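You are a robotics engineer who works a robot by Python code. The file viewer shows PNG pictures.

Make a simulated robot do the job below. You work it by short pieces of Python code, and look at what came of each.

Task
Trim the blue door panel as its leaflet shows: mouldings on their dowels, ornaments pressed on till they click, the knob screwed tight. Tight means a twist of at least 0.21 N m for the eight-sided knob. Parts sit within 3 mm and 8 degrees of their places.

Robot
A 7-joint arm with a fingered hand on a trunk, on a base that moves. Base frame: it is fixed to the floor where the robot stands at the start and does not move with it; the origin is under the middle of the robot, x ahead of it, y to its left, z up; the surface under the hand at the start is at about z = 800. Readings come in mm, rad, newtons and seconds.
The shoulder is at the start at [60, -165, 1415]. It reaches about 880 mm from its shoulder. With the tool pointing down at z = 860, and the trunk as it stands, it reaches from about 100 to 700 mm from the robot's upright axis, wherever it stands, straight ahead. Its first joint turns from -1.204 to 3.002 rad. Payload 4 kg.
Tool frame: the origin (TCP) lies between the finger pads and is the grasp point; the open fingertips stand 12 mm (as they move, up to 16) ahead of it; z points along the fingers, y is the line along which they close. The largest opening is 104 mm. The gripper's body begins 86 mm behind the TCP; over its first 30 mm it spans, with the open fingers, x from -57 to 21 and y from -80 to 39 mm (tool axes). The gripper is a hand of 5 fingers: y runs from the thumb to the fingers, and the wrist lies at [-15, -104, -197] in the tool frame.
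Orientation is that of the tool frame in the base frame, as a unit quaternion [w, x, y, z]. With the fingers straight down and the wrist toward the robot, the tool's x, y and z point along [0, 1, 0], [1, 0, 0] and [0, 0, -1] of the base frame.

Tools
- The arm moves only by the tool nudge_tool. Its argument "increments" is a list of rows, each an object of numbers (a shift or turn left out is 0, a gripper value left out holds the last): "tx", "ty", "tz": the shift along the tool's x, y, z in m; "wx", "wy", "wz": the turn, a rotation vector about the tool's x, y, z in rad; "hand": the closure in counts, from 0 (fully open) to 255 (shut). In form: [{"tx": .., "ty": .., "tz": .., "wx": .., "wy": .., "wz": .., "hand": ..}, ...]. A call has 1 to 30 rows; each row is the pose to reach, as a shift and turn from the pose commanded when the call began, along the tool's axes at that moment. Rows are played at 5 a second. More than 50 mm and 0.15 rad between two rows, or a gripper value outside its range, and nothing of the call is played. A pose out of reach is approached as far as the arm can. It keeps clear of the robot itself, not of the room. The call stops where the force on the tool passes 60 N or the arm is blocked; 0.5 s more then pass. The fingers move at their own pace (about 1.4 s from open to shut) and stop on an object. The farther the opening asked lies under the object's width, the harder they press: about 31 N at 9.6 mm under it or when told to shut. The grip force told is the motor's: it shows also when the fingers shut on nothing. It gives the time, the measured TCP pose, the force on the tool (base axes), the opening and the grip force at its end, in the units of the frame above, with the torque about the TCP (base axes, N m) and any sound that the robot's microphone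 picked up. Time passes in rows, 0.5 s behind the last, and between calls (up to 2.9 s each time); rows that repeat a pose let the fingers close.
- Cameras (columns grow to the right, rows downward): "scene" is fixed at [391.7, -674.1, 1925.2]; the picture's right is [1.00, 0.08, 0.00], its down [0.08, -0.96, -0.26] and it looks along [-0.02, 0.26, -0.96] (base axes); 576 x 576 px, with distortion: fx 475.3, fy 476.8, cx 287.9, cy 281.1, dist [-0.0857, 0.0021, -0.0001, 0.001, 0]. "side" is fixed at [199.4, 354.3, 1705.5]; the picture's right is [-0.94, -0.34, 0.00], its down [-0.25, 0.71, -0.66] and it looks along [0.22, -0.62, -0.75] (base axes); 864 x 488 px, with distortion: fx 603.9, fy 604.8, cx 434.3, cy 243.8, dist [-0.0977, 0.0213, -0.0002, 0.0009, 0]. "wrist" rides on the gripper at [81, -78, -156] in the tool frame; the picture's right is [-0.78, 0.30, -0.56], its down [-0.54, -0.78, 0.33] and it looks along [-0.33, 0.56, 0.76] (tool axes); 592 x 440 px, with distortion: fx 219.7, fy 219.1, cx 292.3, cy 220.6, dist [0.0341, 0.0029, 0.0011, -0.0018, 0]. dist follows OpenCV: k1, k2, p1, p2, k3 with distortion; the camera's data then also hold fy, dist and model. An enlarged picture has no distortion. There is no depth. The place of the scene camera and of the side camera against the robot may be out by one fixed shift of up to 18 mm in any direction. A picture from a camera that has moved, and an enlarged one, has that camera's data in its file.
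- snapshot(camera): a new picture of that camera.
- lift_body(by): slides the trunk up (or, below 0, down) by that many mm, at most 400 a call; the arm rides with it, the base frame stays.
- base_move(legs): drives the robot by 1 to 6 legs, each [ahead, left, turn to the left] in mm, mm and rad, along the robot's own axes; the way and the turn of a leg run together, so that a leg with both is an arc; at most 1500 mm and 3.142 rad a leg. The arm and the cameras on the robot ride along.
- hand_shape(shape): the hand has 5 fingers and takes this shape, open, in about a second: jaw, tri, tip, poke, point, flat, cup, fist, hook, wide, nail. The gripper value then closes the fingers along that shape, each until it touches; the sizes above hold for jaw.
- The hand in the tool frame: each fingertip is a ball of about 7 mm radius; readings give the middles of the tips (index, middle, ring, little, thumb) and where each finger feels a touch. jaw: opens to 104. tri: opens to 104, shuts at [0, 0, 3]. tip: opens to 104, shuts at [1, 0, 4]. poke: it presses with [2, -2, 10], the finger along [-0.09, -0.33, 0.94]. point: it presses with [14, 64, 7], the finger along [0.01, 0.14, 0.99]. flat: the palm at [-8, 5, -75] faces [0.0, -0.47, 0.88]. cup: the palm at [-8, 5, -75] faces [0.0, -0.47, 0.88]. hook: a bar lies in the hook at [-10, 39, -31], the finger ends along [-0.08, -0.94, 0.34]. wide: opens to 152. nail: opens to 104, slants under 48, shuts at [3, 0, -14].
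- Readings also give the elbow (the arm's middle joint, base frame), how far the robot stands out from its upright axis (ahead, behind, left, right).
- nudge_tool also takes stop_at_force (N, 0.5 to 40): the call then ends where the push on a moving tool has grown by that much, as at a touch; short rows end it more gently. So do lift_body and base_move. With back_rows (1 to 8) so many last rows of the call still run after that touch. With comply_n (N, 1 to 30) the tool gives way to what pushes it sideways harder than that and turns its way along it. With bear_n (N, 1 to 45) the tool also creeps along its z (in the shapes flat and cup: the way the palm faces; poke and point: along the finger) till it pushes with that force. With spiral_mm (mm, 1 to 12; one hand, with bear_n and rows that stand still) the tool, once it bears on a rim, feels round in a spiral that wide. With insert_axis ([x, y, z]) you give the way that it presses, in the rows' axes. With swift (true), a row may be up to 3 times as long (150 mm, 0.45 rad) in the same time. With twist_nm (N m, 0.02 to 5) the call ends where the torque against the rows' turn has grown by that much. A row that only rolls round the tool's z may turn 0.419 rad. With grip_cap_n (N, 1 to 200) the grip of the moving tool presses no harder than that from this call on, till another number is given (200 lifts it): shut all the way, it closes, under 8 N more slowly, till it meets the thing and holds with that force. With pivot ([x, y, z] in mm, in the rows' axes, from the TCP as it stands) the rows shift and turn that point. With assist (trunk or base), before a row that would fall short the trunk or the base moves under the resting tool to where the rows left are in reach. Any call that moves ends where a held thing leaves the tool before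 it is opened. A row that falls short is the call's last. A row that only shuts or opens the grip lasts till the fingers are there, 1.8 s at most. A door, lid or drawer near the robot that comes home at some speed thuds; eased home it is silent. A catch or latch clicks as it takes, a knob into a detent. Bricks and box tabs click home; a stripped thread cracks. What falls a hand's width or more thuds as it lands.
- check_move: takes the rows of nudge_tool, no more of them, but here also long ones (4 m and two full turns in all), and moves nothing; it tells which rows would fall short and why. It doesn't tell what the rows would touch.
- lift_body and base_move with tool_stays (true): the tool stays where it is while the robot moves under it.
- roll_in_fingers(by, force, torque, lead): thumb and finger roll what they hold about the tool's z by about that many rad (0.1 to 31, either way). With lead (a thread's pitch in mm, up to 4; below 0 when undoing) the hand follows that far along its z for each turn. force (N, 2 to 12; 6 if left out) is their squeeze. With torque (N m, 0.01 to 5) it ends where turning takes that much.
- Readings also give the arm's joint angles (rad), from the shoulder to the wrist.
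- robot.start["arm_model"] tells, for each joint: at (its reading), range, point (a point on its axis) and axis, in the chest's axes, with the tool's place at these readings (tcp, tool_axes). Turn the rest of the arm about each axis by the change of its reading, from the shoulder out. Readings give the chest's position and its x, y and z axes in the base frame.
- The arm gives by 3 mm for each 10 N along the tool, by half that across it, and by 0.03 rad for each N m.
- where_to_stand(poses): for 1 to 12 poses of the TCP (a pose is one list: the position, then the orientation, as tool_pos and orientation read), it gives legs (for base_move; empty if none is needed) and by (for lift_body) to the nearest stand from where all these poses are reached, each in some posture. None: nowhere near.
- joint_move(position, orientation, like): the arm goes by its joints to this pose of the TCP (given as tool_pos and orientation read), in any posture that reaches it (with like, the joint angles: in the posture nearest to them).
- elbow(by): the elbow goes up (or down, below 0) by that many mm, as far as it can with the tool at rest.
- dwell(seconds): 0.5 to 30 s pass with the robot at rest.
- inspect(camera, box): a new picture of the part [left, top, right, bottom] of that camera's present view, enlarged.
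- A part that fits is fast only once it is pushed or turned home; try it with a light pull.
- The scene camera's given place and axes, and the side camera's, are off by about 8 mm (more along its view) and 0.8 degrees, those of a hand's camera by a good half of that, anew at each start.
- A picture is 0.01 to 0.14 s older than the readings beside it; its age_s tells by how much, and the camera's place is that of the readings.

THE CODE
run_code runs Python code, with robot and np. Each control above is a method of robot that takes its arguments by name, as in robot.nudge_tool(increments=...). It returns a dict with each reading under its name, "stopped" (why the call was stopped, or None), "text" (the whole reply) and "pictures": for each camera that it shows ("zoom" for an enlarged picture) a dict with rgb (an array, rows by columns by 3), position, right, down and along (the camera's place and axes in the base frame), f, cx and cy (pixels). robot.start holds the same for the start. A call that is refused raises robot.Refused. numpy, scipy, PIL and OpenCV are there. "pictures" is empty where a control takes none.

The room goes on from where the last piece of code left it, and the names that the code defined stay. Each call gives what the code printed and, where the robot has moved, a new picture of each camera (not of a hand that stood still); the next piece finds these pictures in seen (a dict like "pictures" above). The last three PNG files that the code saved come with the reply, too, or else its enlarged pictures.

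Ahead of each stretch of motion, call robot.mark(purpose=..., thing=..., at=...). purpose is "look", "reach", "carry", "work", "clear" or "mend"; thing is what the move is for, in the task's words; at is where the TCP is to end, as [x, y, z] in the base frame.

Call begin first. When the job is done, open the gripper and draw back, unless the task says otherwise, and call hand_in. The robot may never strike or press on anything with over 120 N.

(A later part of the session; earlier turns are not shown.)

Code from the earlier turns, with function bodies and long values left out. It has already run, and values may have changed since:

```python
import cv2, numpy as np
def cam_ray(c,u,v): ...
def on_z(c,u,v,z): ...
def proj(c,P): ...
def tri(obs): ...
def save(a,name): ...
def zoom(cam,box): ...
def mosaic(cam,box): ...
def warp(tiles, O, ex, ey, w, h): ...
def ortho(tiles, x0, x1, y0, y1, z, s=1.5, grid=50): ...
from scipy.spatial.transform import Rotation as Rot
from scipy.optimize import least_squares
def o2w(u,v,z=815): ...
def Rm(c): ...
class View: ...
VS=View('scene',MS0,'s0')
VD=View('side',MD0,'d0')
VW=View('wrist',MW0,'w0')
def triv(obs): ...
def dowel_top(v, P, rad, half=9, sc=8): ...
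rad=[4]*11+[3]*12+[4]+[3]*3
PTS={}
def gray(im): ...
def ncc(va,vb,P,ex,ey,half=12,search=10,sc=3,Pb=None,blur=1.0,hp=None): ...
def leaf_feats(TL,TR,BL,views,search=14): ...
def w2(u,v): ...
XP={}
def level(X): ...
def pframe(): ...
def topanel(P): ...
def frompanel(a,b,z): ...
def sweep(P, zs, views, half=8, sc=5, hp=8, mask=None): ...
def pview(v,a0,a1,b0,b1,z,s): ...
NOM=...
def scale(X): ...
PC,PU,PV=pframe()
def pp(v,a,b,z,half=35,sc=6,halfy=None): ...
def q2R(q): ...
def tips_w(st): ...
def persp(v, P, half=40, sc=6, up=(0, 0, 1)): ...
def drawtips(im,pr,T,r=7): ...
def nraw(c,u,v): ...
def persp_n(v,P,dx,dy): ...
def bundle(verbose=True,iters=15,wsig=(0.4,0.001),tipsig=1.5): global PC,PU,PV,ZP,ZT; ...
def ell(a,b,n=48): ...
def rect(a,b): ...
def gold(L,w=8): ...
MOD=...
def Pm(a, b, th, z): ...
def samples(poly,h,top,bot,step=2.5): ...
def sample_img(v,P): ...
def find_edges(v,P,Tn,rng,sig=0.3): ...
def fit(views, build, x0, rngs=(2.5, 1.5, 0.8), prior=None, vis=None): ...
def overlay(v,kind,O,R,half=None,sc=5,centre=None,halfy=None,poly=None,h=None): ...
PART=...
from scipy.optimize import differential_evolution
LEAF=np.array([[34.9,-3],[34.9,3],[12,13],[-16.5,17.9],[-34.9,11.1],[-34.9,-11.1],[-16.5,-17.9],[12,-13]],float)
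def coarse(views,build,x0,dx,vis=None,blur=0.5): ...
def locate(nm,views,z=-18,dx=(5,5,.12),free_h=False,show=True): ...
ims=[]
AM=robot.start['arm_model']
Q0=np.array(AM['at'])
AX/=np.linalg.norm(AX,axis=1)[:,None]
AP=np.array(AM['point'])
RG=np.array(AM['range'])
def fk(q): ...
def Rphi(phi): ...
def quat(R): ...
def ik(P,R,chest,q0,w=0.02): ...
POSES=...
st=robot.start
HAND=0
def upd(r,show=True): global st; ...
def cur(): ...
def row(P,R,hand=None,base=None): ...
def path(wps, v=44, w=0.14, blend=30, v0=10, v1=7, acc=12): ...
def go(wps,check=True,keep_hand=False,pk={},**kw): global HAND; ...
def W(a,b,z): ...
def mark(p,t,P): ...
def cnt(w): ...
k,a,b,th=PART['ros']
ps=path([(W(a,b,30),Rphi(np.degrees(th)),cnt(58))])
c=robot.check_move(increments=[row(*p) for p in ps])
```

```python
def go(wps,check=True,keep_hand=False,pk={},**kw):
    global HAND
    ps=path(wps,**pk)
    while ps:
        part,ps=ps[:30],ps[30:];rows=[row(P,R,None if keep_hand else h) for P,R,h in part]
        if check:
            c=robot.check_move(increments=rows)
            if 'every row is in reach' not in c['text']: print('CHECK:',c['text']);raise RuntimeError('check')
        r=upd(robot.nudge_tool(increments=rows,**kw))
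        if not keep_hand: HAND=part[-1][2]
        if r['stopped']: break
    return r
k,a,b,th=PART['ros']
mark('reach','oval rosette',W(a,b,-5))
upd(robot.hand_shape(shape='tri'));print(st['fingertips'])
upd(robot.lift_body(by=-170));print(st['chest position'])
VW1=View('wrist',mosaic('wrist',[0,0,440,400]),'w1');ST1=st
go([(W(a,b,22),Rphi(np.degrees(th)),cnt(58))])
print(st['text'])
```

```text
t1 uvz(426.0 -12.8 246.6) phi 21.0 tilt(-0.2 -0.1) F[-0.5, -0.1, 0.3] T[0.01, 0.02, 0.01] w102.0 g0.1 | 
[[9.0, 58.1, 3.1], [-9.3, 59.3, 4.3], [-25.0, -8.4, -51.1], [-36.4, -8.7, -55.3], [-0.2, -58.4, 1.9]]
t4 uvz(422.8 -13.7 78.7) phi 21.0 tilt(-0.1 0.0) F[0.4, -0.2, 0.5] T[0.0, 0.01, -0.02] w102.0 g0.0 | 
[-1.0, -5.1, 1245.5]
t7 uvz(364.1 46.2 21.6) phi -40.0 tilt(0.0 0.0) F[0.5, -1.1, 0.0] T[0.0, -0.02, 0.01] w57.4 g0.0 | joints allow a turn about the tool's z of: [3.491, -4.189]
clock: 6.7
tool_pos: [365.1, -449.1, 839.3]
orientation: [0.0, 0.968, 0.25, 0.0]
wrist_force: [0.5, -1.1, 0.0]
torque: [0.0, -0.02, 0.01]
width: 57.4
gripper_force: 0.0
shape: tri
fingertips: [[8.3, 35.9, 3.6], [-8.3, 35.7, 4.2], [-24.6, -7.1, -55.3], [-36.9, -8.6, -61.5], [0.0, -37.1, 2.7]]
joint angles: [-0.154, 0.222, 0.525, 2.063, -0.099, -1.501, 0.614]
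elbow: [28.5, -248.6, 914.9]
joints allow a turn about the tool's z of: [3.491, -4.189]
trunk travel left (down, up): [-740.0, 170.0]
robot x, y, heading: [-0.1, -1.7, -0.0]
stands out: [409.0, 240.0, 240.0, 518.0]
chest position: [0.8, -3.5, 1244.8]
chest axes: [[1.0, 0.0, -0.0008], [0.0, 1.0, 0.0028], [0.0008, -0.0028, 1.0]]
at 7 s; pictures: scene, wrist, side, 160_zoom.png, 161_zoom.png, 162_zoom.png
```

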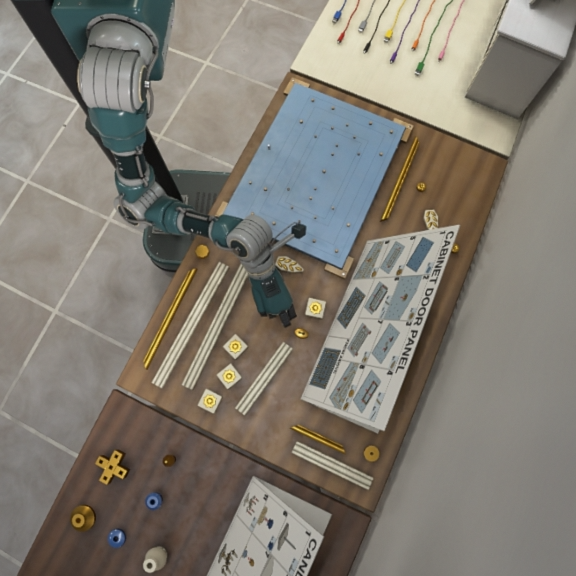

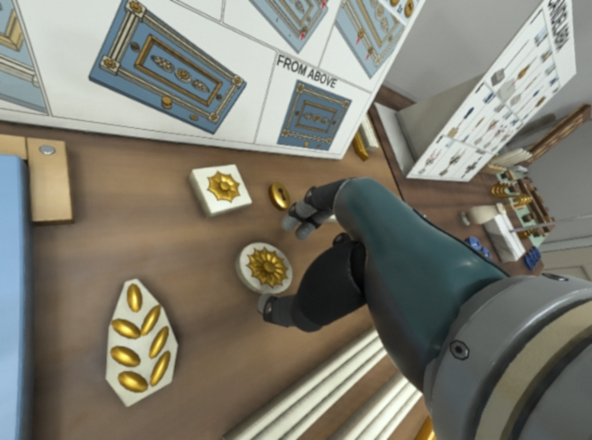

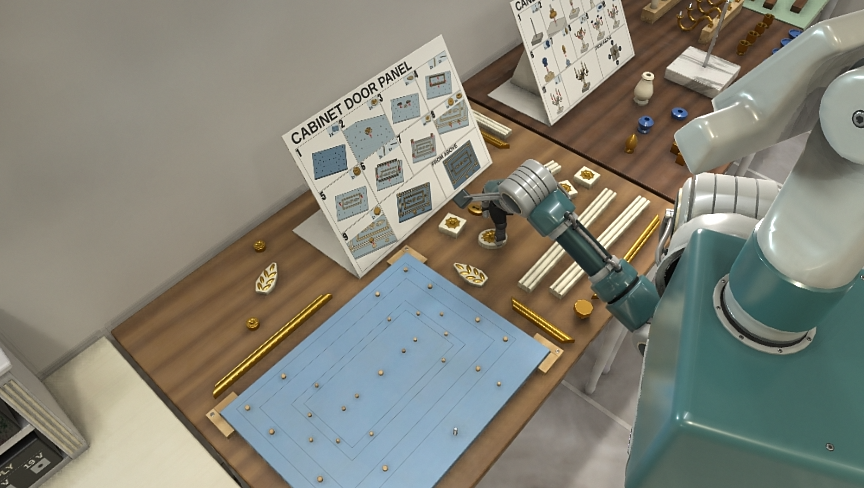

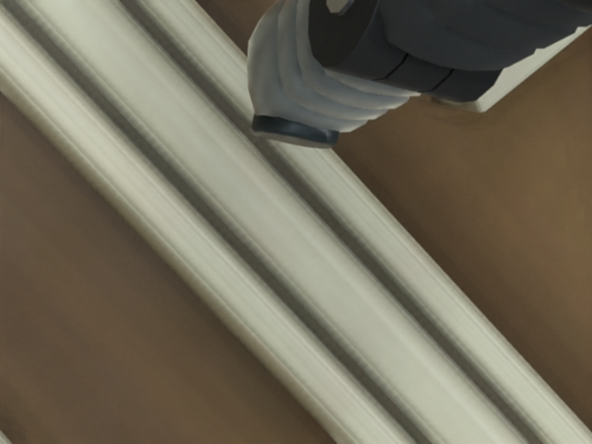

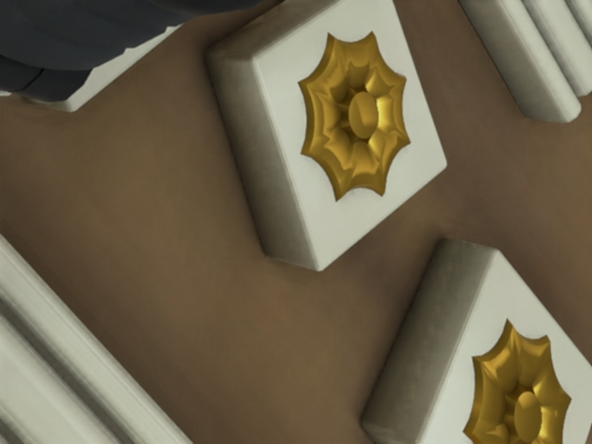

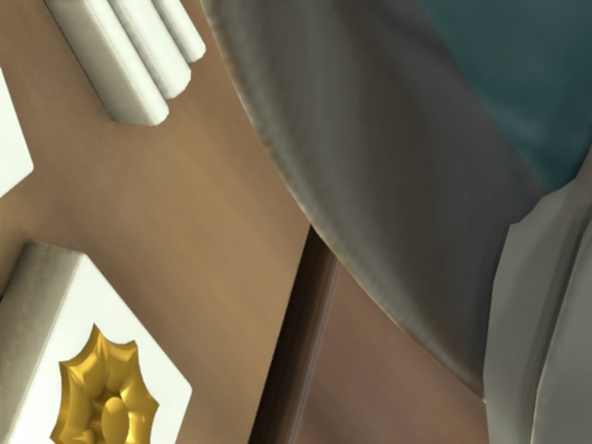

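```python
def nopic(): save(np.zeros((4,4,3),np.uint8),'_.png')
VW2=View('wrist',mosaic('wrist',[0,0,400,420]),'w2');ST2=st
LFK=[k for k in PTS if k.startswith('lf')]
def leafplane():
    X=np.array([XP[k] for k in LFK]);c=X.mean(0);n=np.linalg.svd(X-c)[2][2];ex=np.cross(n,[0,0,1]);ex/=np.linalg.norm(ex);return c,ex,np.cross(n,ex),abs((X-c)@n).max()
c,lex,ley,e=leafplane();print('leaflet flat',e)
# block/leaf top corners as extra features
for nm in['b1','b2','b3','b4']:
    O,R=Pm(*PART[nm][1:],-18)
    for j,p in enumerate(MOD['block'][0]):
        pass
def addview(v,dow=True,search=6):
    n=0
    for k in LFK:
        PTS[k]=[o for o in PTS[k] if o[0] is not v]
        r=ncc(VD,v,XP[k],lex,ley,10,search,3,blur=1.5)
        if r and r[1]>0.88:
            Q0_=VD.ray(PTS[k][0][1]);PTS[k].append((v,v.n(r[0])[0]));n+=1
    m=0
    if dow:
        for i in range(27):
            k='dow%d'%i;PTS[k]=[o for o in PTS[k] if o[0] is not v]
            p,R=v.pose();d=XP[k]-p
            if d@R[:,2]<50 or -d[2]/np.linalg.norm(d)<0.6: continue
            im=v.patch(XP[k],9,2)
            if (im.sum(2)==0).any() or np.median(im[...,2].astype(int)-im[...,0])<20: continue
            Q=dowel_top(v,XP[k],rad[i])
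            if Q is not None and np.linalg.norm(Q-XP[k])<4: PTS[k].append((v,v.n(Q)[0]));m+=1
    print(v.name,'leaflet',n,'dowels',m)
addview(VW1);addview(VW2)
s=bundle()
for v in(VW1,VW2):
    for nm in['ros','leafA','b1','key']:
        old=list(PART[nm]);locate(nm,[v],dx=(3,3,.05),show=False);print(v.name,nm,np.array(PART[nm][1:])-old[1:]);PART[nm]=old
nopic()
```

```text
leaflet flat 0.2154033355530477
w1 leaflet 10 dowels 4
w2 leaflet 3 dowels 0
s0 61 rms 0.05 max 0.16 
d0 61 rms 0.03 max 0.09 
w0 32 rms 0.06 max 0.27 [ 0.08  0.41  0.35 -0.65 -0.33  0.62]
w1 14 rms 0.05 max 0.10 [-0.25  0.13 -0.44  0.09  0.35 -1.67]
w2 3 rms 0.09 max 0.16 [ 0.22 -0.53  0.1   0.32  0.08  0.67]
scene [ 8.31 16.91 -4.46  0.64  2.74  7.8 ]
side [  1.68 -13.73  18.15 -10.28  -2.85  -4.4 ]
wrist [ 4.24  0.33  0.89 -5.92  2.56 -9.47]
tips [-0.  -1.5  2.2 -1.5  0.4  0.3  0.6  2.2 -0.1  1.3  0.4  1.7 -1.3  2.5]
PC [451.61 -90.54 824.07] ang -20.93 ZP 818.73
w1 ros [0.07 0.06 0.01]
w1 leafA [-0.16 -0.1  -0.  ]
w1 b1 [-0.02 -0.13 -0.  ]
w1 key [ 0.09 -0.57  0.01]
w2 ros [ 0.02 -0.28  0.  ]
w2 leafA [ 0.08 -0.32  0.  ]
w2 b1 [ 0.09 -0.2   0.  ]
w2 key [-0.24 -0.31  0.  ]
at 7 s; pictures: none, as the robot has not moved
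```

```python
def boxfor(cam,P,c=None):
    c=c or seen[cam];W_,H_={'side':(144,81),'scene':(96,96),'wrist':(98,73)}[cam]
    v=View(cam,[c]);t=v.tiles()[0];return proj(t,P)
def shot(cam,pts,c=None,pad=4,maxn=8):
    # six-fold enlargements that cover the given points
    c=c or robot.snapshot(camera=cam)['pictures'][cam];W_,H_={'side':(144,81),'scene':(96,96),'wrist':(98,73)}[cam];Hh,Ww=c['rgb'].shape[:2]
    v=View(cam,[c]);t=v.tiles()[0];pts=np.atleast_2d(pts);pts=pts[(pts-t['position'])@t['along']>20];q=proj(t,pts)
    q=q[(q[:,0]>3)&(q[:,0]<Ww-3)&(q[:,1]>3)&(q[:,1]<Hh-3)];tiles=[]
    while len(q) and len(tiles)<maxn:
        best=None
        for x in np.unique(np.round(q[:,0]/4)*4):
            for y in np.unique(np.round(q[:,1]/4)*4):
                x0=np.clip(x-pad-3,0,Ww-W_);y0=np.clip(y-pad-3,0,Hh-H_)
                m=(q[:,0]>x0+pad*(x0>0))&(q[:,0]<x0+W_-pad*(x0<Ww-W_))&(q[:,1]>y0+pad*(y0>0))&(q[:,1]<y0+H_-pad*(y0<Hh-H_))
                if best is None or m.sum()>best[0]: best=(m.sum(),x0,y0,m)
        _,x0,y0,m=best
        if not m.any(): break
        cx,cy=(q[m].min(0)+q[m].max(0))/2;x0=np.clip(cx-W_/2,0,Ww-W_);y0=np.clip(cy-H_/2,0,Hh-H_)
        tiles.append(zoom(cam,[x0,y0,x0+W_,y0+H_]));q=q[~m]
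    return View(cam,tiles) if tiles else None
def ring(P,r,n=12): t=np.arange(n)*2*np.pi/n;return np.array(P)+np.c_[r*np.cos(t),r*np.sin(t),0*t]
T=tips_w(st);vd=shot('side',ring(T[4],40));vs=shot('scene',ring(T[1],40))
rows=[]
for P in((T[0]+T[1])/2,T[4]):
    row_=[]
    for v in(vs,vd,VW2):
        im,pr=persp(v,P,30,6);drawtips(im,pr,T[[0,1,4]]);row_.append(im)
    rows.append(np.hstack(row_))
save(np.vstack(rows),'q.png')
print([topanel(t) for t in T[[0,1,4]]],PART['ros'])
```

```text
[array([382.59,  80.06, 835.7 ]), array([395.16,  69.21, 835.1 ]), array([341.9 ,  18.88, 836.6 ])] ['ros', np.float64(363.2357651205794), np.float64(46.625431640570575), np.float64(-0.6973295996131729)]
at 7 s; pictures: q.png
```

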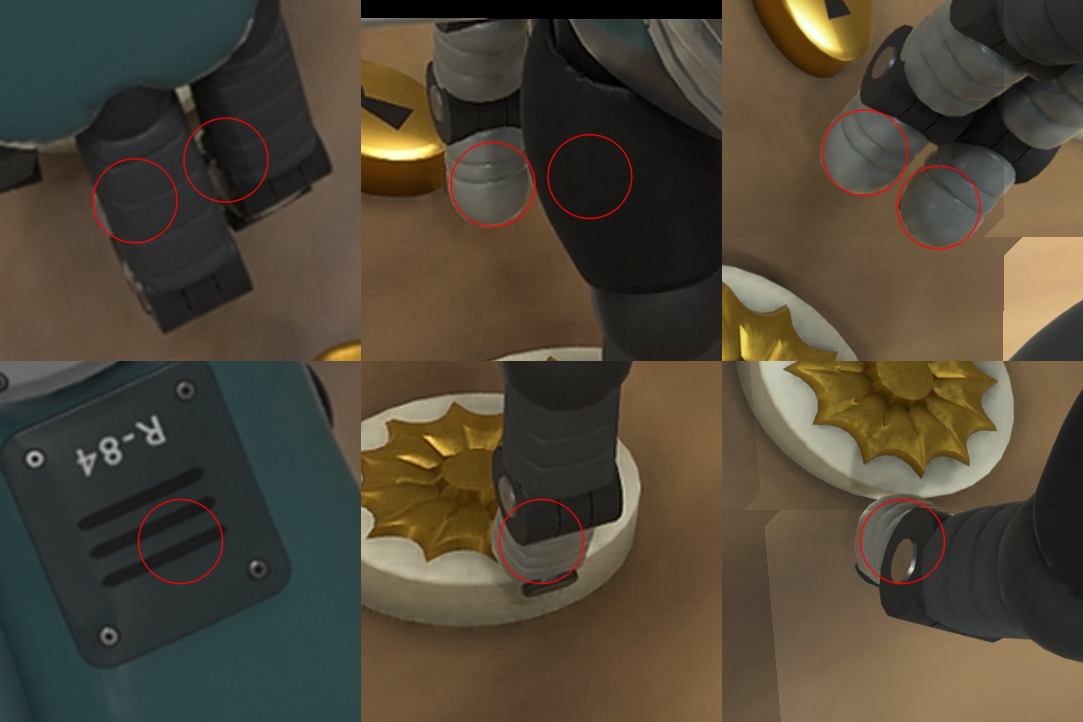

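```python
k,a,b,th=PART['ros'];R=Rphi(np.degrees(th));G=W(a,b,-9.5)+R[:,1]*0.6
go([(G,R)],check=False,pk=dict(v=6,v0=6,v1=2,acc=1.5),stop_at_force=2.5)
print(st['fingertips'],(tips_w(st)[:,2]-7-ZP).round(1))
```

```text
t9 uvz(362.7 47.3 -6.4) phi -40.1 tilt(0.0 0.0) F[1.2, 0.5, 0.6] T[-0.03, 0.01, 0.02] w57.1 g0.1 | touch: [-, [-13.2, 35.3, 11.5], -, -, -] ; joints allow a turn about the tool's z of: [3.491, -4.189] ; stopped in row 7: the force on the tool changed by as much as was asked; the commanded pose now lies on the row's line, as far along as the tool got
[[8.3, 35.9, 3.6], [-8.3, 35.7, 4.2], [-24.6, -7.1, -55.3], [-36.9, -8.6, -61.5], [0.0, -37.1, 2.7]] [-17.  -17.6  41.9  48.1 -16.1]
at 9 s; pictures: scene, wrist, side
```

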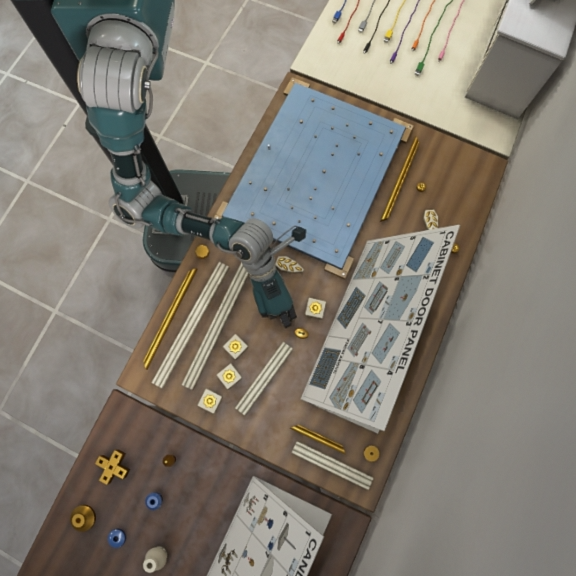

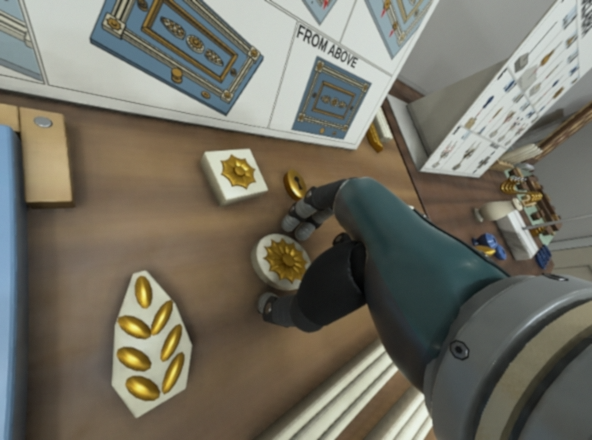

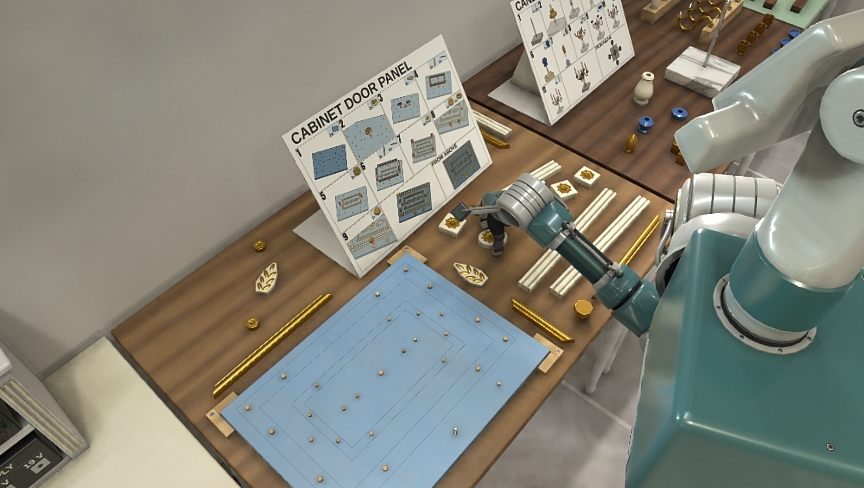

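```python
def grip(to=255,dz=0,**kw):
    global HAND
    rows=[]
    if dz: rows.append(dict(tz=-dz/1000,hand=HAND))
    rows.append(dict(tz=-dz/1000,hand=float(to)))
    r=upd(robot.nudge_tool(increments=rows,**kw));HAND=to;print('   tips',st['fingertips'][0],st['fingertips'][1],st['fingertips'][4]);return r
grip(cnt(30),dz=0.8)
assert 38<st['width']<48
P0,R0=cur();zg=P0[2]-(ZP-18);print('tcp over part bottom',zg)
mark('carry','oval rosette',W(0,0,zg))
go([(P0+[0,0,50],R0),(W(0,0,zg+32),Rphi(0)),(W(0,0,zg+11),Rphi(0))],keep_hand=True,pk=dict(blend=25))
```

```text
t10 uvz(362.3 47.6 -6.7) phi -40.1 tilt(-0.1 -0.1) F[0.3, -0.3, 0.8] T[0.01, 0.02, 0.02] w33.6 g19.2 | touch: [[9.1, 21.3, 3.5], [-8.0, 22.3, 3.4], -, -, [0.5, -21.6, 3.0]] ; joints allow a turn about the tool's z of: [3.491, -4.189]
   tips [8.6, 25.0, 4.2] [-8.0, 26.5, 2.9] [-0.4, -26.2, 3.7]
Traceback (most recent call last):
  File "code21", line 9, in <module>
    assert 38<st['width']<48
           ^^^^^^^^^^^^^^^^^
AssertionError
at 10 s; pictures: scene, wrist, side
```

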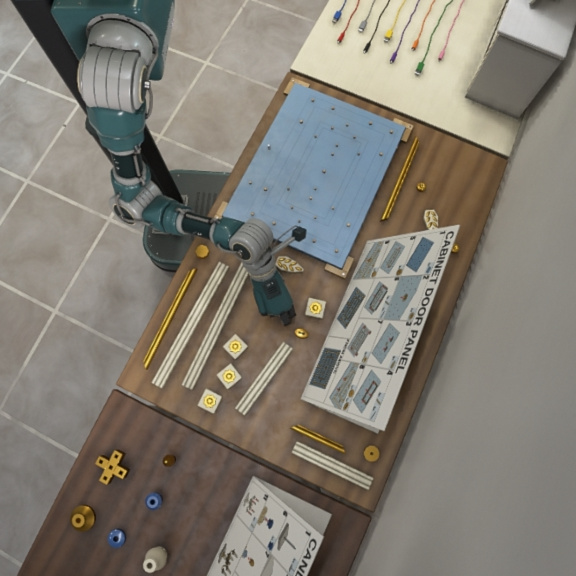

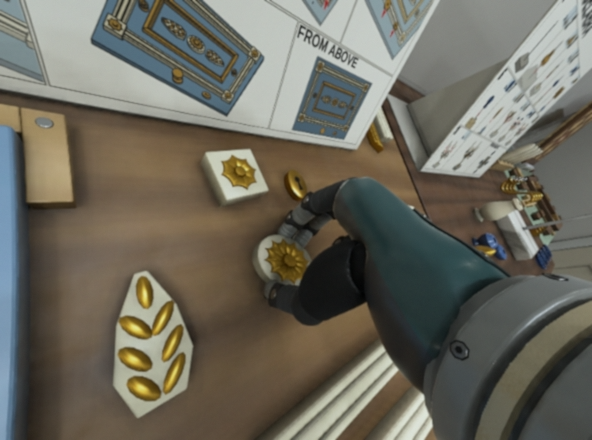

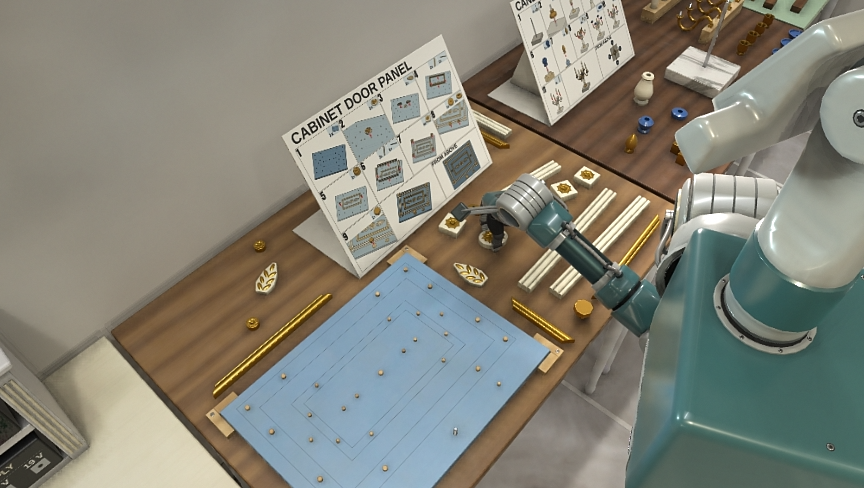

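```python
P0,R0=cur();zg=P0[2]-(ZP-18);print('tcp over part bottom',zg)
mark('carry','oval rosette',W(0,0,zg))
go([(P0+[0,0,50],R0),(W(0,0,zg+32),Rphi(0)),(W(0,0,zg+11),Rphi(0))],keep_hand=True,pk=dict(blend=25))
print(st['fingertips'])
O=W(0,0,11)
vw=shot('wrist',np.vstack([ring(O,32),ring(O+[0,0,10],32)]+[XP['dow%d'%i] for i in(21,22,11,12,19,13,14,1)]),maxn=9);vd=shot('side',ring(O,40));vs=shot('scene',ring(O,40))
save(np.hstack([overlay(v,'ros',*Pm(0,0,0,11),half=45,sc=5) for v in(vw,vd,vs)]),'q.png')
```

```text
tcp over part bottom 11.265793375017097
t13 uvz(1.2 -2.6 21.5) phi 0.1 tilt(0.2 -0.1) F[0.2, -0.2, -1.2] T[0.01, 0.0, -0.04] w35.1 g17.3 | touch: [[7.7, 19.8, 4.1], [-8.8, 20.2, 3.1], -, -, [-1.4, -21.4, 2.6]] ; joints allow a turn about the tool's z of: [0.873, -4.538]
[[8.6, 25.0, 4.2], [-9.3, 25.9, 3.6], [-24.9, -4.3, -66.2], [-37.4, -4.6, -71.1], [-0.4, -26.2, 3.7]]
at 13 s; pictures: scene, wrist, side, q.png
```

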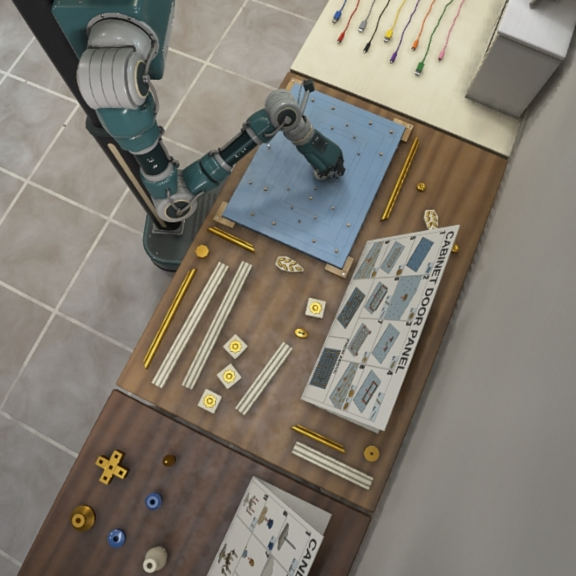

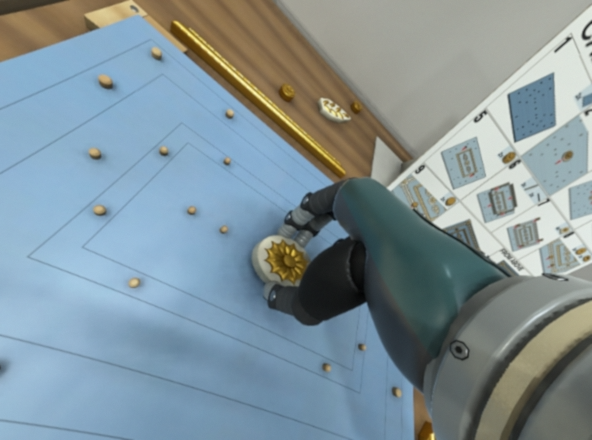

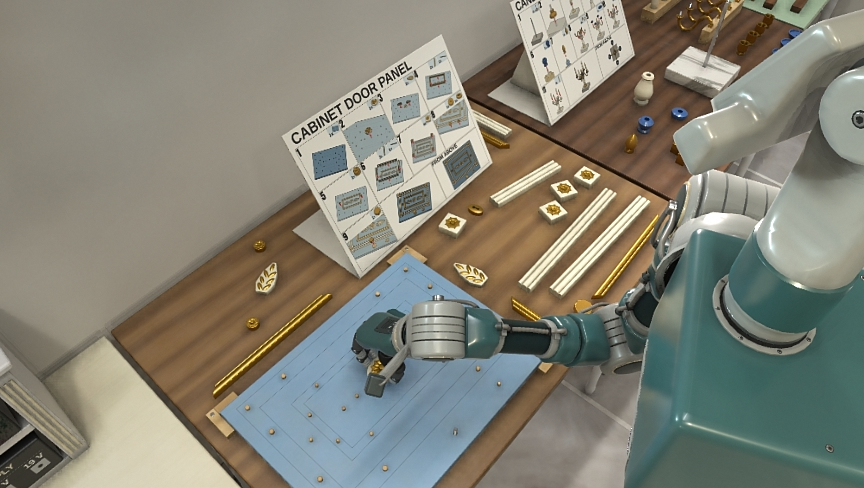

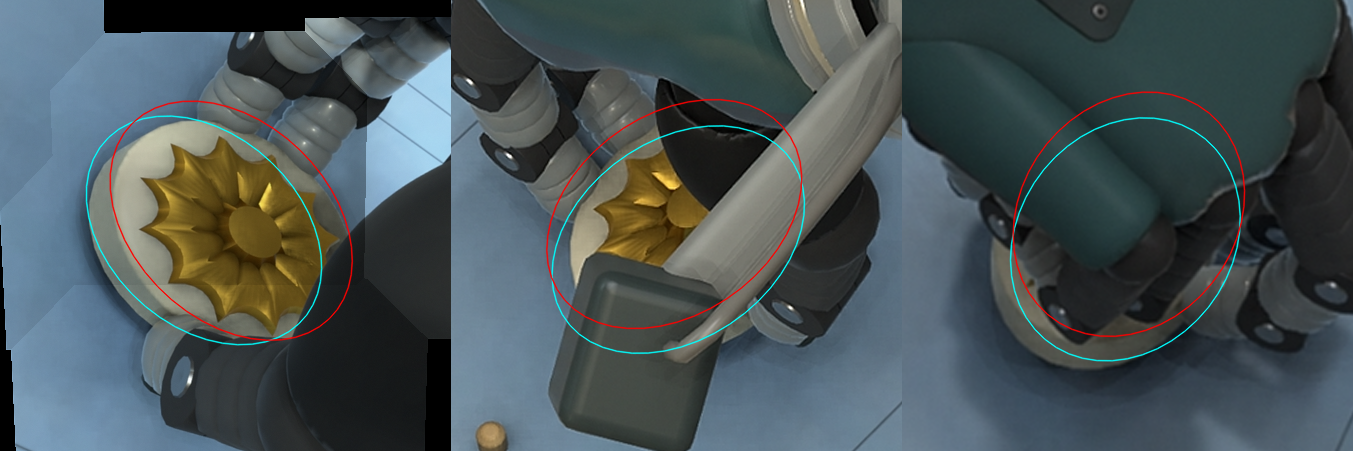

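```python
DH=[6.0,1.2]
def dowel_model(i,h=None,c=None):
    h=h or DH[0];c=c or DH[1];B=W(*NOM[i],0);r=rad[i]
    return np.vstack([ring(B,r,24),ring(B+[0,0,h-c],r,24),ring(B+[0,0,h],r-c,24)]),B+[0,0,3]
def dowel_obs(v,i,half=11,sc=8):
    M,C=dowel_model(i);p,R=v.pose()
    if (C-p)@R[:,2]<40: return None
    im,pr=persp(v,C,half,sc);f=im.astype(np.float32)
    if (im.sum(2)==0).mean()>0.5: return None
    hue=(f[...,0]-f[...,2])/(f[...,0]+f[...,2]+1);m=(hue>0.03).astype(np.uint8)
    n,lab,stt,cen=cv2.connectedComponentsWithStats(m);hull=cv2.convexHull(pr(M)[0].astype(np.float32));mo=cv2.moments(hull);mc=np.array([mo['m10'],mo['m01']])/mo['m00']
    for j in range(1,n):
        ratio=stt[j,4]/mo['m00']
        if 0.85<ratio<1.2 and np.linalg.norm(cen[j]-mc)<5*sc:
            rim=(cv2.dilate((lab==j).astype(np.uint8),np.ones((13,13)))>0)&~(cv2.dilate((lab==j).astype(np.uint8),np.ones((7,7)))>0)
            if (hue[rim]<-0.04).mean()<0.9: continue
            d=(cen[j]-mc)/sc;return C,persp_n(v,C,*d),d,ratio
    return None
for v in(VS,VD,VW,vw):
    o=[(i,dowel_obs(v,i)) for i in range(27)];o=[(i,x) for i,x in o if x];d=np.array([x[2] for i,x in o])
    print(v.cam,len(o),'mean',d.mean(0),'sd',d.std(0),'area',np.mean([x[3] for i,x in o]).round(2))
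print([(i,x[2]) for i,x in o])
# commanded pose from check_move
def cmdtips(rw):
    c=robot.check_move(increments=[rw]);return np.array([v for k,v in c.items() if k.startswith('fingertips')][0]),c['text'].split('\n')[0][:60]
t0=cmdtips(dict(tx=0))[0];print((t0-tips_w(st)).mean(0))
for ax in('tx','ty','tz'):
    t,msg=cmdtips({ax:-2.0});print(ax,(t0-t).mean(0)/2,msg)
print(cur()[1].T*1000)
nopic()
```

```text
scene 17 mean [0.34 0.08] sd [0.07 0.08] area 0.88
side 27 mean [-0.13 -0.44] sd [0.04 0.05] area 0.95
wrist 12 mean [ 0.31 -0.26] sd [0.05 0.04] area 0.87
wrist 7 mean [ 0.99 -0.52] sd [0.37 0.65] area 0.89
[(1, array([0.51, 0.48])), (11, array([ 0.63, -0.08])), (13, array([1.23, 0.06])), (14, array([ 1.62, -0.75])), (19, array([ 1.25, -1.57])), (21, array([ 1.01, -0.77])), (22, array([ 0.7 , -1.01]))]
[ 0.26 -0.38 -0.19]
Traceback (most recent call last):
  File "code23", line 29, in <module>
    t,msg=cmdtips({ax:-2.0});print(ax,(t0-t).mean(0)/2,msg)
          ~~~~~~~^^^^^^^^^^^
  File "code23", line 26, in cmdtips
    c=robot.check_move(increments=[rw]);return np.array([v for k,v in c.items() if k.startswith('fingertips')][0]),c['text'].split('\n')[0][:60]
Refused: -2.0 is not a number from -1.5 to 1.5
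at 13 s; pictures: scene, wrist, side
```

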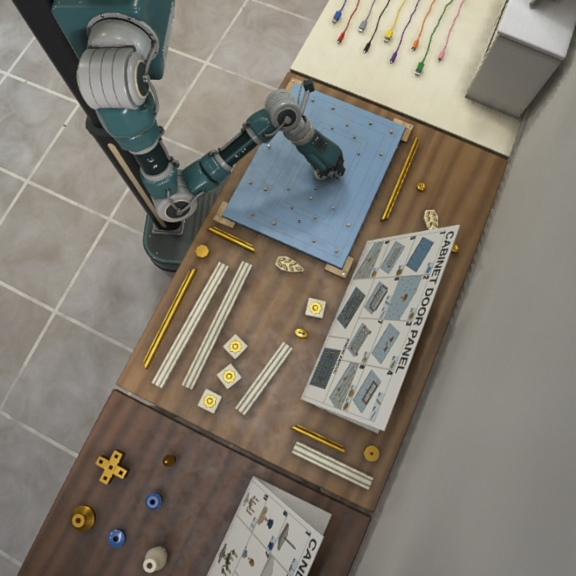

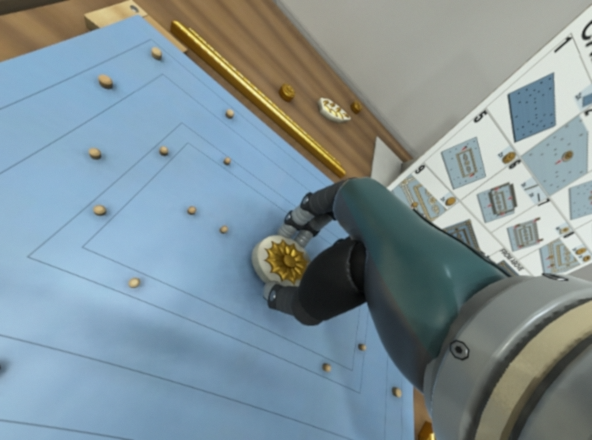

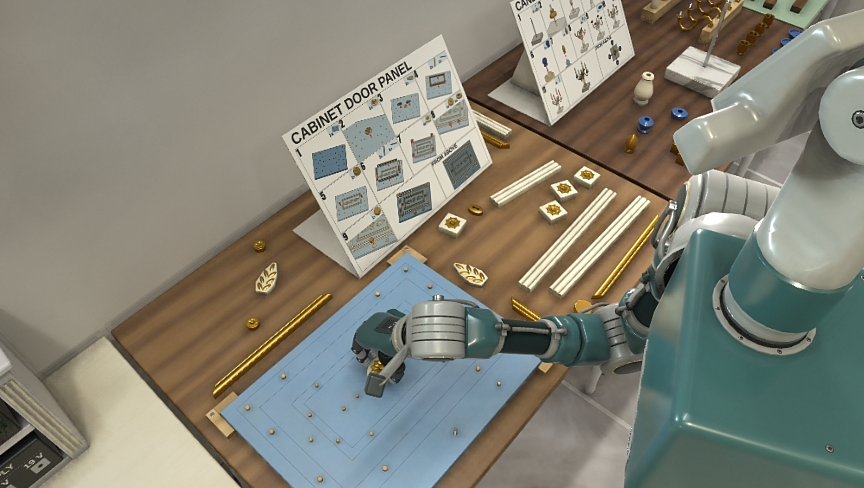

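```python
ims=[]
for v in(VS,VD,VW,vw):
    row_=[]
    for i in(22,11,1,21):
        M,C=dowel_model(i);im,pr=persp(v,C,8,16)
        for j in range(3): cv2.polylines(im,[np.round(pr(M[24*j:24*j+24])[0]*16).astype(np.int32)],True,(255,0,0),1,cv2.LINE_AA,4)
        row_.append(im)
    ims.append(np.vstack(row_[:3]))
save(np.hstack(ims),'q.png')
print(np.mean([topanel(XP['dow%d'%i])[:2]-NOM[i] for i in range(27)],0))
for ax in('tx','ty','tz'):
    t,msg=cmdtips({ax:-1.5});print(ax,(t0-t).mean(0)/1.5,msg)
print(cur()[1].T*1000)
```

```text
[0.06 0.11]
tx [353.6  935.33  -3.33] would fall short: row 1 (row 1: the arm is stretched; short 
ty [ 935.33 -354.      0.67] would fall short: row 1 (row 1: the arm would meet the robot
tz [   -0.53    -3.47 -1000.  ] would fall short: row 1 (row 1: joint 3, 6 at its end (1 is 
[[ 354.72  934.97   -3.29]
 [ 934.97 -354.72   -2.27]
 [  -3.29   -2.27 -999.99]]
at 13 s; pictures: scene, wrist, side, q.png
```

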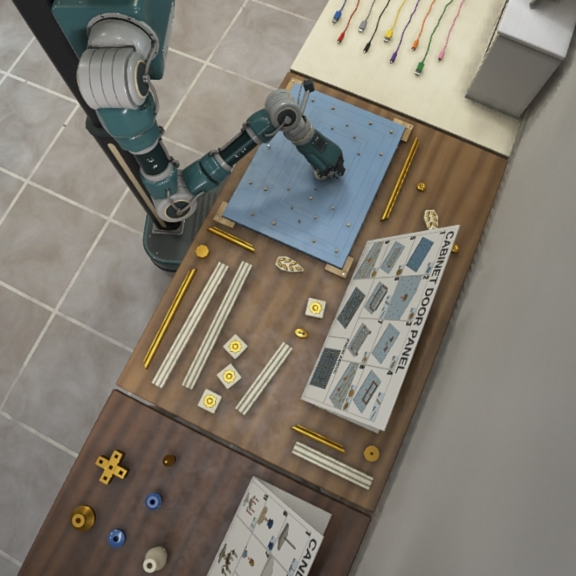

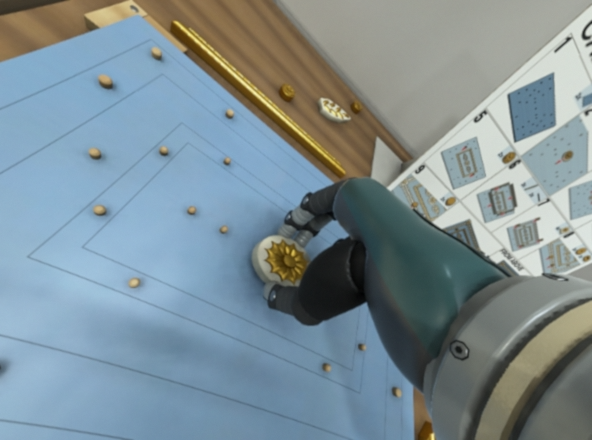

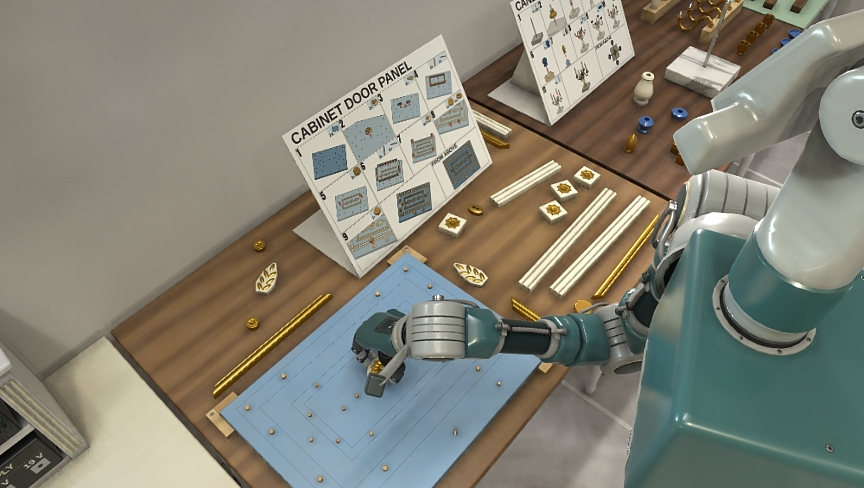

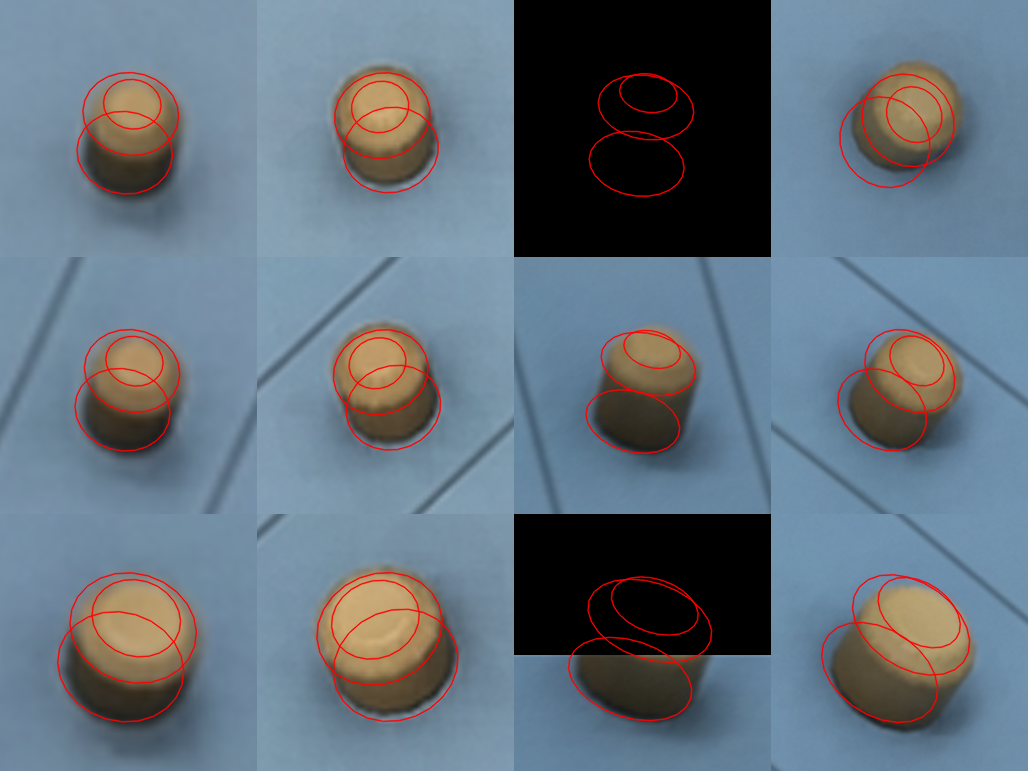

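```python
rad=[r-0.18 for r in [4]*11+[3]*12+[4]+[3]*3]
OB=[(v,i,dowel_obs(v,i)) for v in(VS,VD,VW) for i in range(27)];OB=[o for o in OB if o[2]]
def res(x):
    r=[]
    for v,i,o in OB:
        C=o[0]+x[:3]+np.cross([0,0,x[3]],o[0]-PC);p,R=v.pose();r.append((v.n(C)[0]-o[1])*((C-p)@R[:,2]))
    return np.concatenate(r)
s=least_squares(res,np.zeros(4));print(s.x*[1,1,1,1e3],np.sqrt((s.fun**2).mean()),np.mean([o[2][3] for o in OB]))
# shift panel frame (keep parts where they are)
old={k:frompanel(p[1],p[2],0) for k,p in PART.items()}
PC=PC+[s.x[0],s.x[1],0];Rz=Rot.from_rotvec([0,0,s.x[3]]).as_matrix();PU=Rz@PU;PV=Rz@PV;DH[0]+=2*s.x[2]*0.8
for k in PART: PART[k][1],PART[k][2]=topanel(old[k])[:2]
print(DH)
PLACED={};COVER=set()
def static_edges(v,names,rng):
    obs=[];p,R=v.pose()
    for nm in names:
        k,a,b,th=PART[nm];pl,h,tp,bt=MOD[k];O,Rp=Pm(a,b,th,0 if nm in PLACED else -18);S=samples(pl,h,tp,bt,step=4)
        P=O+S[:,:3]@Rp.T;Tn=S[:,3:6]@Rp.T;No=np.stack([S[:,4],-S[:,3],0*S[:,3]],1)@Rp.T
        m=((S[:,6]==1)|(((p-P)*No).sum(1)/np.linalg.norm(p-P,axis=1)>0.15))&((P-p)@R[:,2]>40)
        if not m.any(): continue
        P,Tn=P[m],Tn[m];Q,ok=find_edges(v,P,Tn,rng)
        if ok.any():
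            n=np.cross(Q-p,Tn);n/=np.linalg.norm(n,axis=1)[:,None];obs.append((P[ok],n[ok]@R))
    return (np.vstack([o[0] for o in obs]),np.vstack([o[1] for o in obs])) if obs else None
def wrist_fix(v,names=(),sig=(1.0,0.003),rngs=(2.0,1.0),d0=None):
    d0=v.d.copy() if d0 is None else d0
    for rng in rngs:
        ob=[(i,dowel_obs(v,i)) for i in range(27) if i not in COVER];ob=[(i,o) for i,o in ob if o];E=static_edges(v,names,rng) if names else None
        def res(d):
            p,R=v.pose(d=d);r=[]
            for i,o in ob: Y=(o[0]-p)@R;r.append((Y[:2]/Y[2]-o[1])*Y[2]/0.1)
            if E: r.append((((E[0]-p)@R)*E[1]).sum(1)/0.4)
            return np.concatenate(r+[(d-d0)[:3]/sig[0],(d-d0)[3:]/sig[1]])
        s=least_squares(res,v.d,x_scale=[1,1,1,.003,.003,.003],loss='soft_l1');v.d=s.x
    print('wrist fix: dowels',[i for i,o in ob],'edges',0 if not E else len(E[0]),'med %.2f'%np.median(abs(s.fun)),v.d*[1,1,1,1e3,1e3,1e3])
wrist_fix(vw)
def finger_vis(v,P):
    # hide points whose line of sight passes the fingers, thumb or palm
    P0,R0=cur();T=np.array(st['fingertips']);caps=[]
    for t in T[:2]:
        if t[2]>-20: caps+=[(t,t+[0,9,-22],8.5),(t+[0,9,-22],np.array([t[0],max(t[1]+8,30),-50]),10)]
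    t=T[4];caps+=[(t,t+[0,-7,-20],9),(t+[0,-7,-20],np.array([-3,-35,-50]),11),(np.array([-3,-35,-50]),np.array([-8,-30,-90]),19),(np.array([-18,15,-70]),np.array([-15,-60,-150]),42)]
    p=R0.T@(v.pose()[0]-P0);Q=(P-P0)@R0;d=p-Q;d/=np.linalg.norm(d,axis=1)[:,None];ok=np.ones(len(P),bool)
    for A,B,r in caps:
        for s_ in np.linspace(0,1,7):
            C=A+(B-A)*s_-Q;al=np.maximum((C*d).sum(1),0);ok&=np.linalg.norm(C-d*al[:,None],axis=1)>r
    return ok
def held(kind,views,a,b,th,z,dx=(4,4,.1),tilt=0.03,zs=0.7,show=True):
    pl,h,tp,bt=MOD[kind];rnd=kind in('stud','plate')
    def build(x):
        O,R=Pm(x[0],x[1],th if rnd else x[2],x[3]);return (pl,h,tp,bt,O,R@Rot.from_rotvec([x[4],x[5],0]).as_matrix())
    x=coarse(views,build,[a,b,th,z,0,0],[*dx,1.0,1e-3,1e-3],vis=finger_vis)
    x,q,sd=fit(views,build,x,rngs=(1.5,1.0,.7),prior=lambda y:[(y[2]-th)*1,(y[3]-z)*0.3/zs,y[4]*0.3/tilt,y[5]*0.3/tilt],vis=finger_vis)
    if show: print('held uv',x[:2],'th %.2f z %.2f'%(np.degrees(x[2]),x[3]),'tilt',np.degrees(x[4:]),q,'sd',sd*[1,1,57,1,57,57])
    return x,build(x)[4:]
x,(O,R)=held('ros',[vw,vd,vs],1,-2.5,0,10.3)
held('ros',[vw],1,-2.5,0,10.3)
save(np.hstack([overlay(v,'ros',O,R,half=40,sc=5) for v in(vw,vd,vs)]),'q.png')
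```

```text
[ 0.26 -0.22  0.4  -0.15] 0.06591318458431215 0.9839488577123296
[np.float64(6.640655848218596), 1.2]
wrist fix: dowels [1, 11, 13, 14, 19, 21, 22] edges 0 med 0.21 [ 0.46  0.77 -2.73  0.91  0.13  0.91]
held uv [ 2.77 -3.59] th 2.84 z 10.12 tilt [-0.64 -0.6 ] (77, 0.09) sd [0.17 0.14 0.7  0.18 0.7  0.67]
held uv [ 2.49 -3.71] th 3.63 z 10.53 tilt [-0.67  0.05] (40, 0.01) sd [0.3  0.51 1.74 0.79 0.88 0.7 ]
at 13 s; pictures: q.png
```

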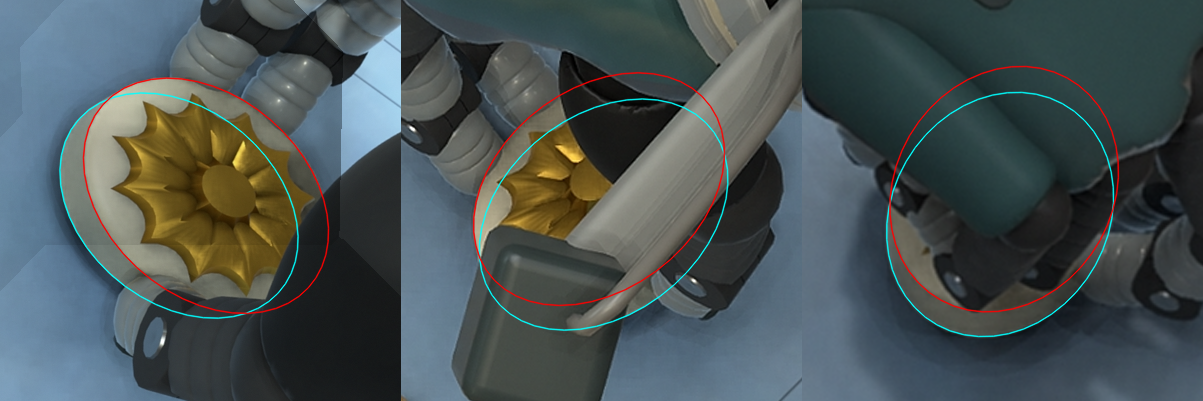

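```python
def cmdpose():
    t0=cmdtips(dict(tx=0))[0];x=(t0-cmdtips(dict(tx=-1.5))[0]).mean(0);y=(t0-cmdtips(dict(ty=-1.5))[0]).mean(0)
    R=np.stack([x,y,np.cross(x,y)/1500],1)/1500;U,_,Vt=np.linalg.svd(R);R=U@Vt
    return (t0-np.array(st['fingertips'])@R.T).mean(0),R
def tool_for(O,R,Og,Rg,level=1.0):
    # tool pose that takes the held part from (O,R) to (Og,Rg)
    P0,R0=cur();w=Rot.from_matrix(Rg@R.T).as_rotvec();w[:2]*=level;D=Rot.from_rotvec(w).as_matrix()
    return Og+D@(P0-O),D@R0
def rows_to(poses): return [row(P,R) for P,R in poses]
def lower(O,R,goal,z_end=-1.0,f=5,level=0.5,zs=None):
    a,b,th=goal;z0=O[2]-ZP
    zs=zs or [max(z0-1,9.5),9,7.5,6,4.5,3,1.5,0,z_end]
    ps=[tool_for(O,R,*Pm(a,b,th,z),level) for z in zs];global ZOFF;ZOFF=cur()[0][2]-O[2]
    r=upd(robot.nudge_tool(increments=rows_to(ps),stop_at_force=f));print('   part bottom at %.1f'%(cur()[0][2]-ZOFF-ZP));return r
mark('work','oval rosette',W(0,0,zg))
lower(O,R,(0,0,0))
```

```text
t16 uvz(-1.4 1.8 12.6) phi -2.7 tilt(-0.1 0.4) F[-0.3, -0.8, 2.8] T[0.03, -0.01, -0.03] w35.4 g17.4 | touch: [[8.4, 19.1, 4.2], [-9.4, 21.5, 4.1], -, -, [-1.3, -21.4, 2.9]] ; joints allow a turn about the tool's z of: [1.047, -4.538] ; heard: snap
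   part bottom at 1.2
at 15 s; pictures: scene, wrist, side
```

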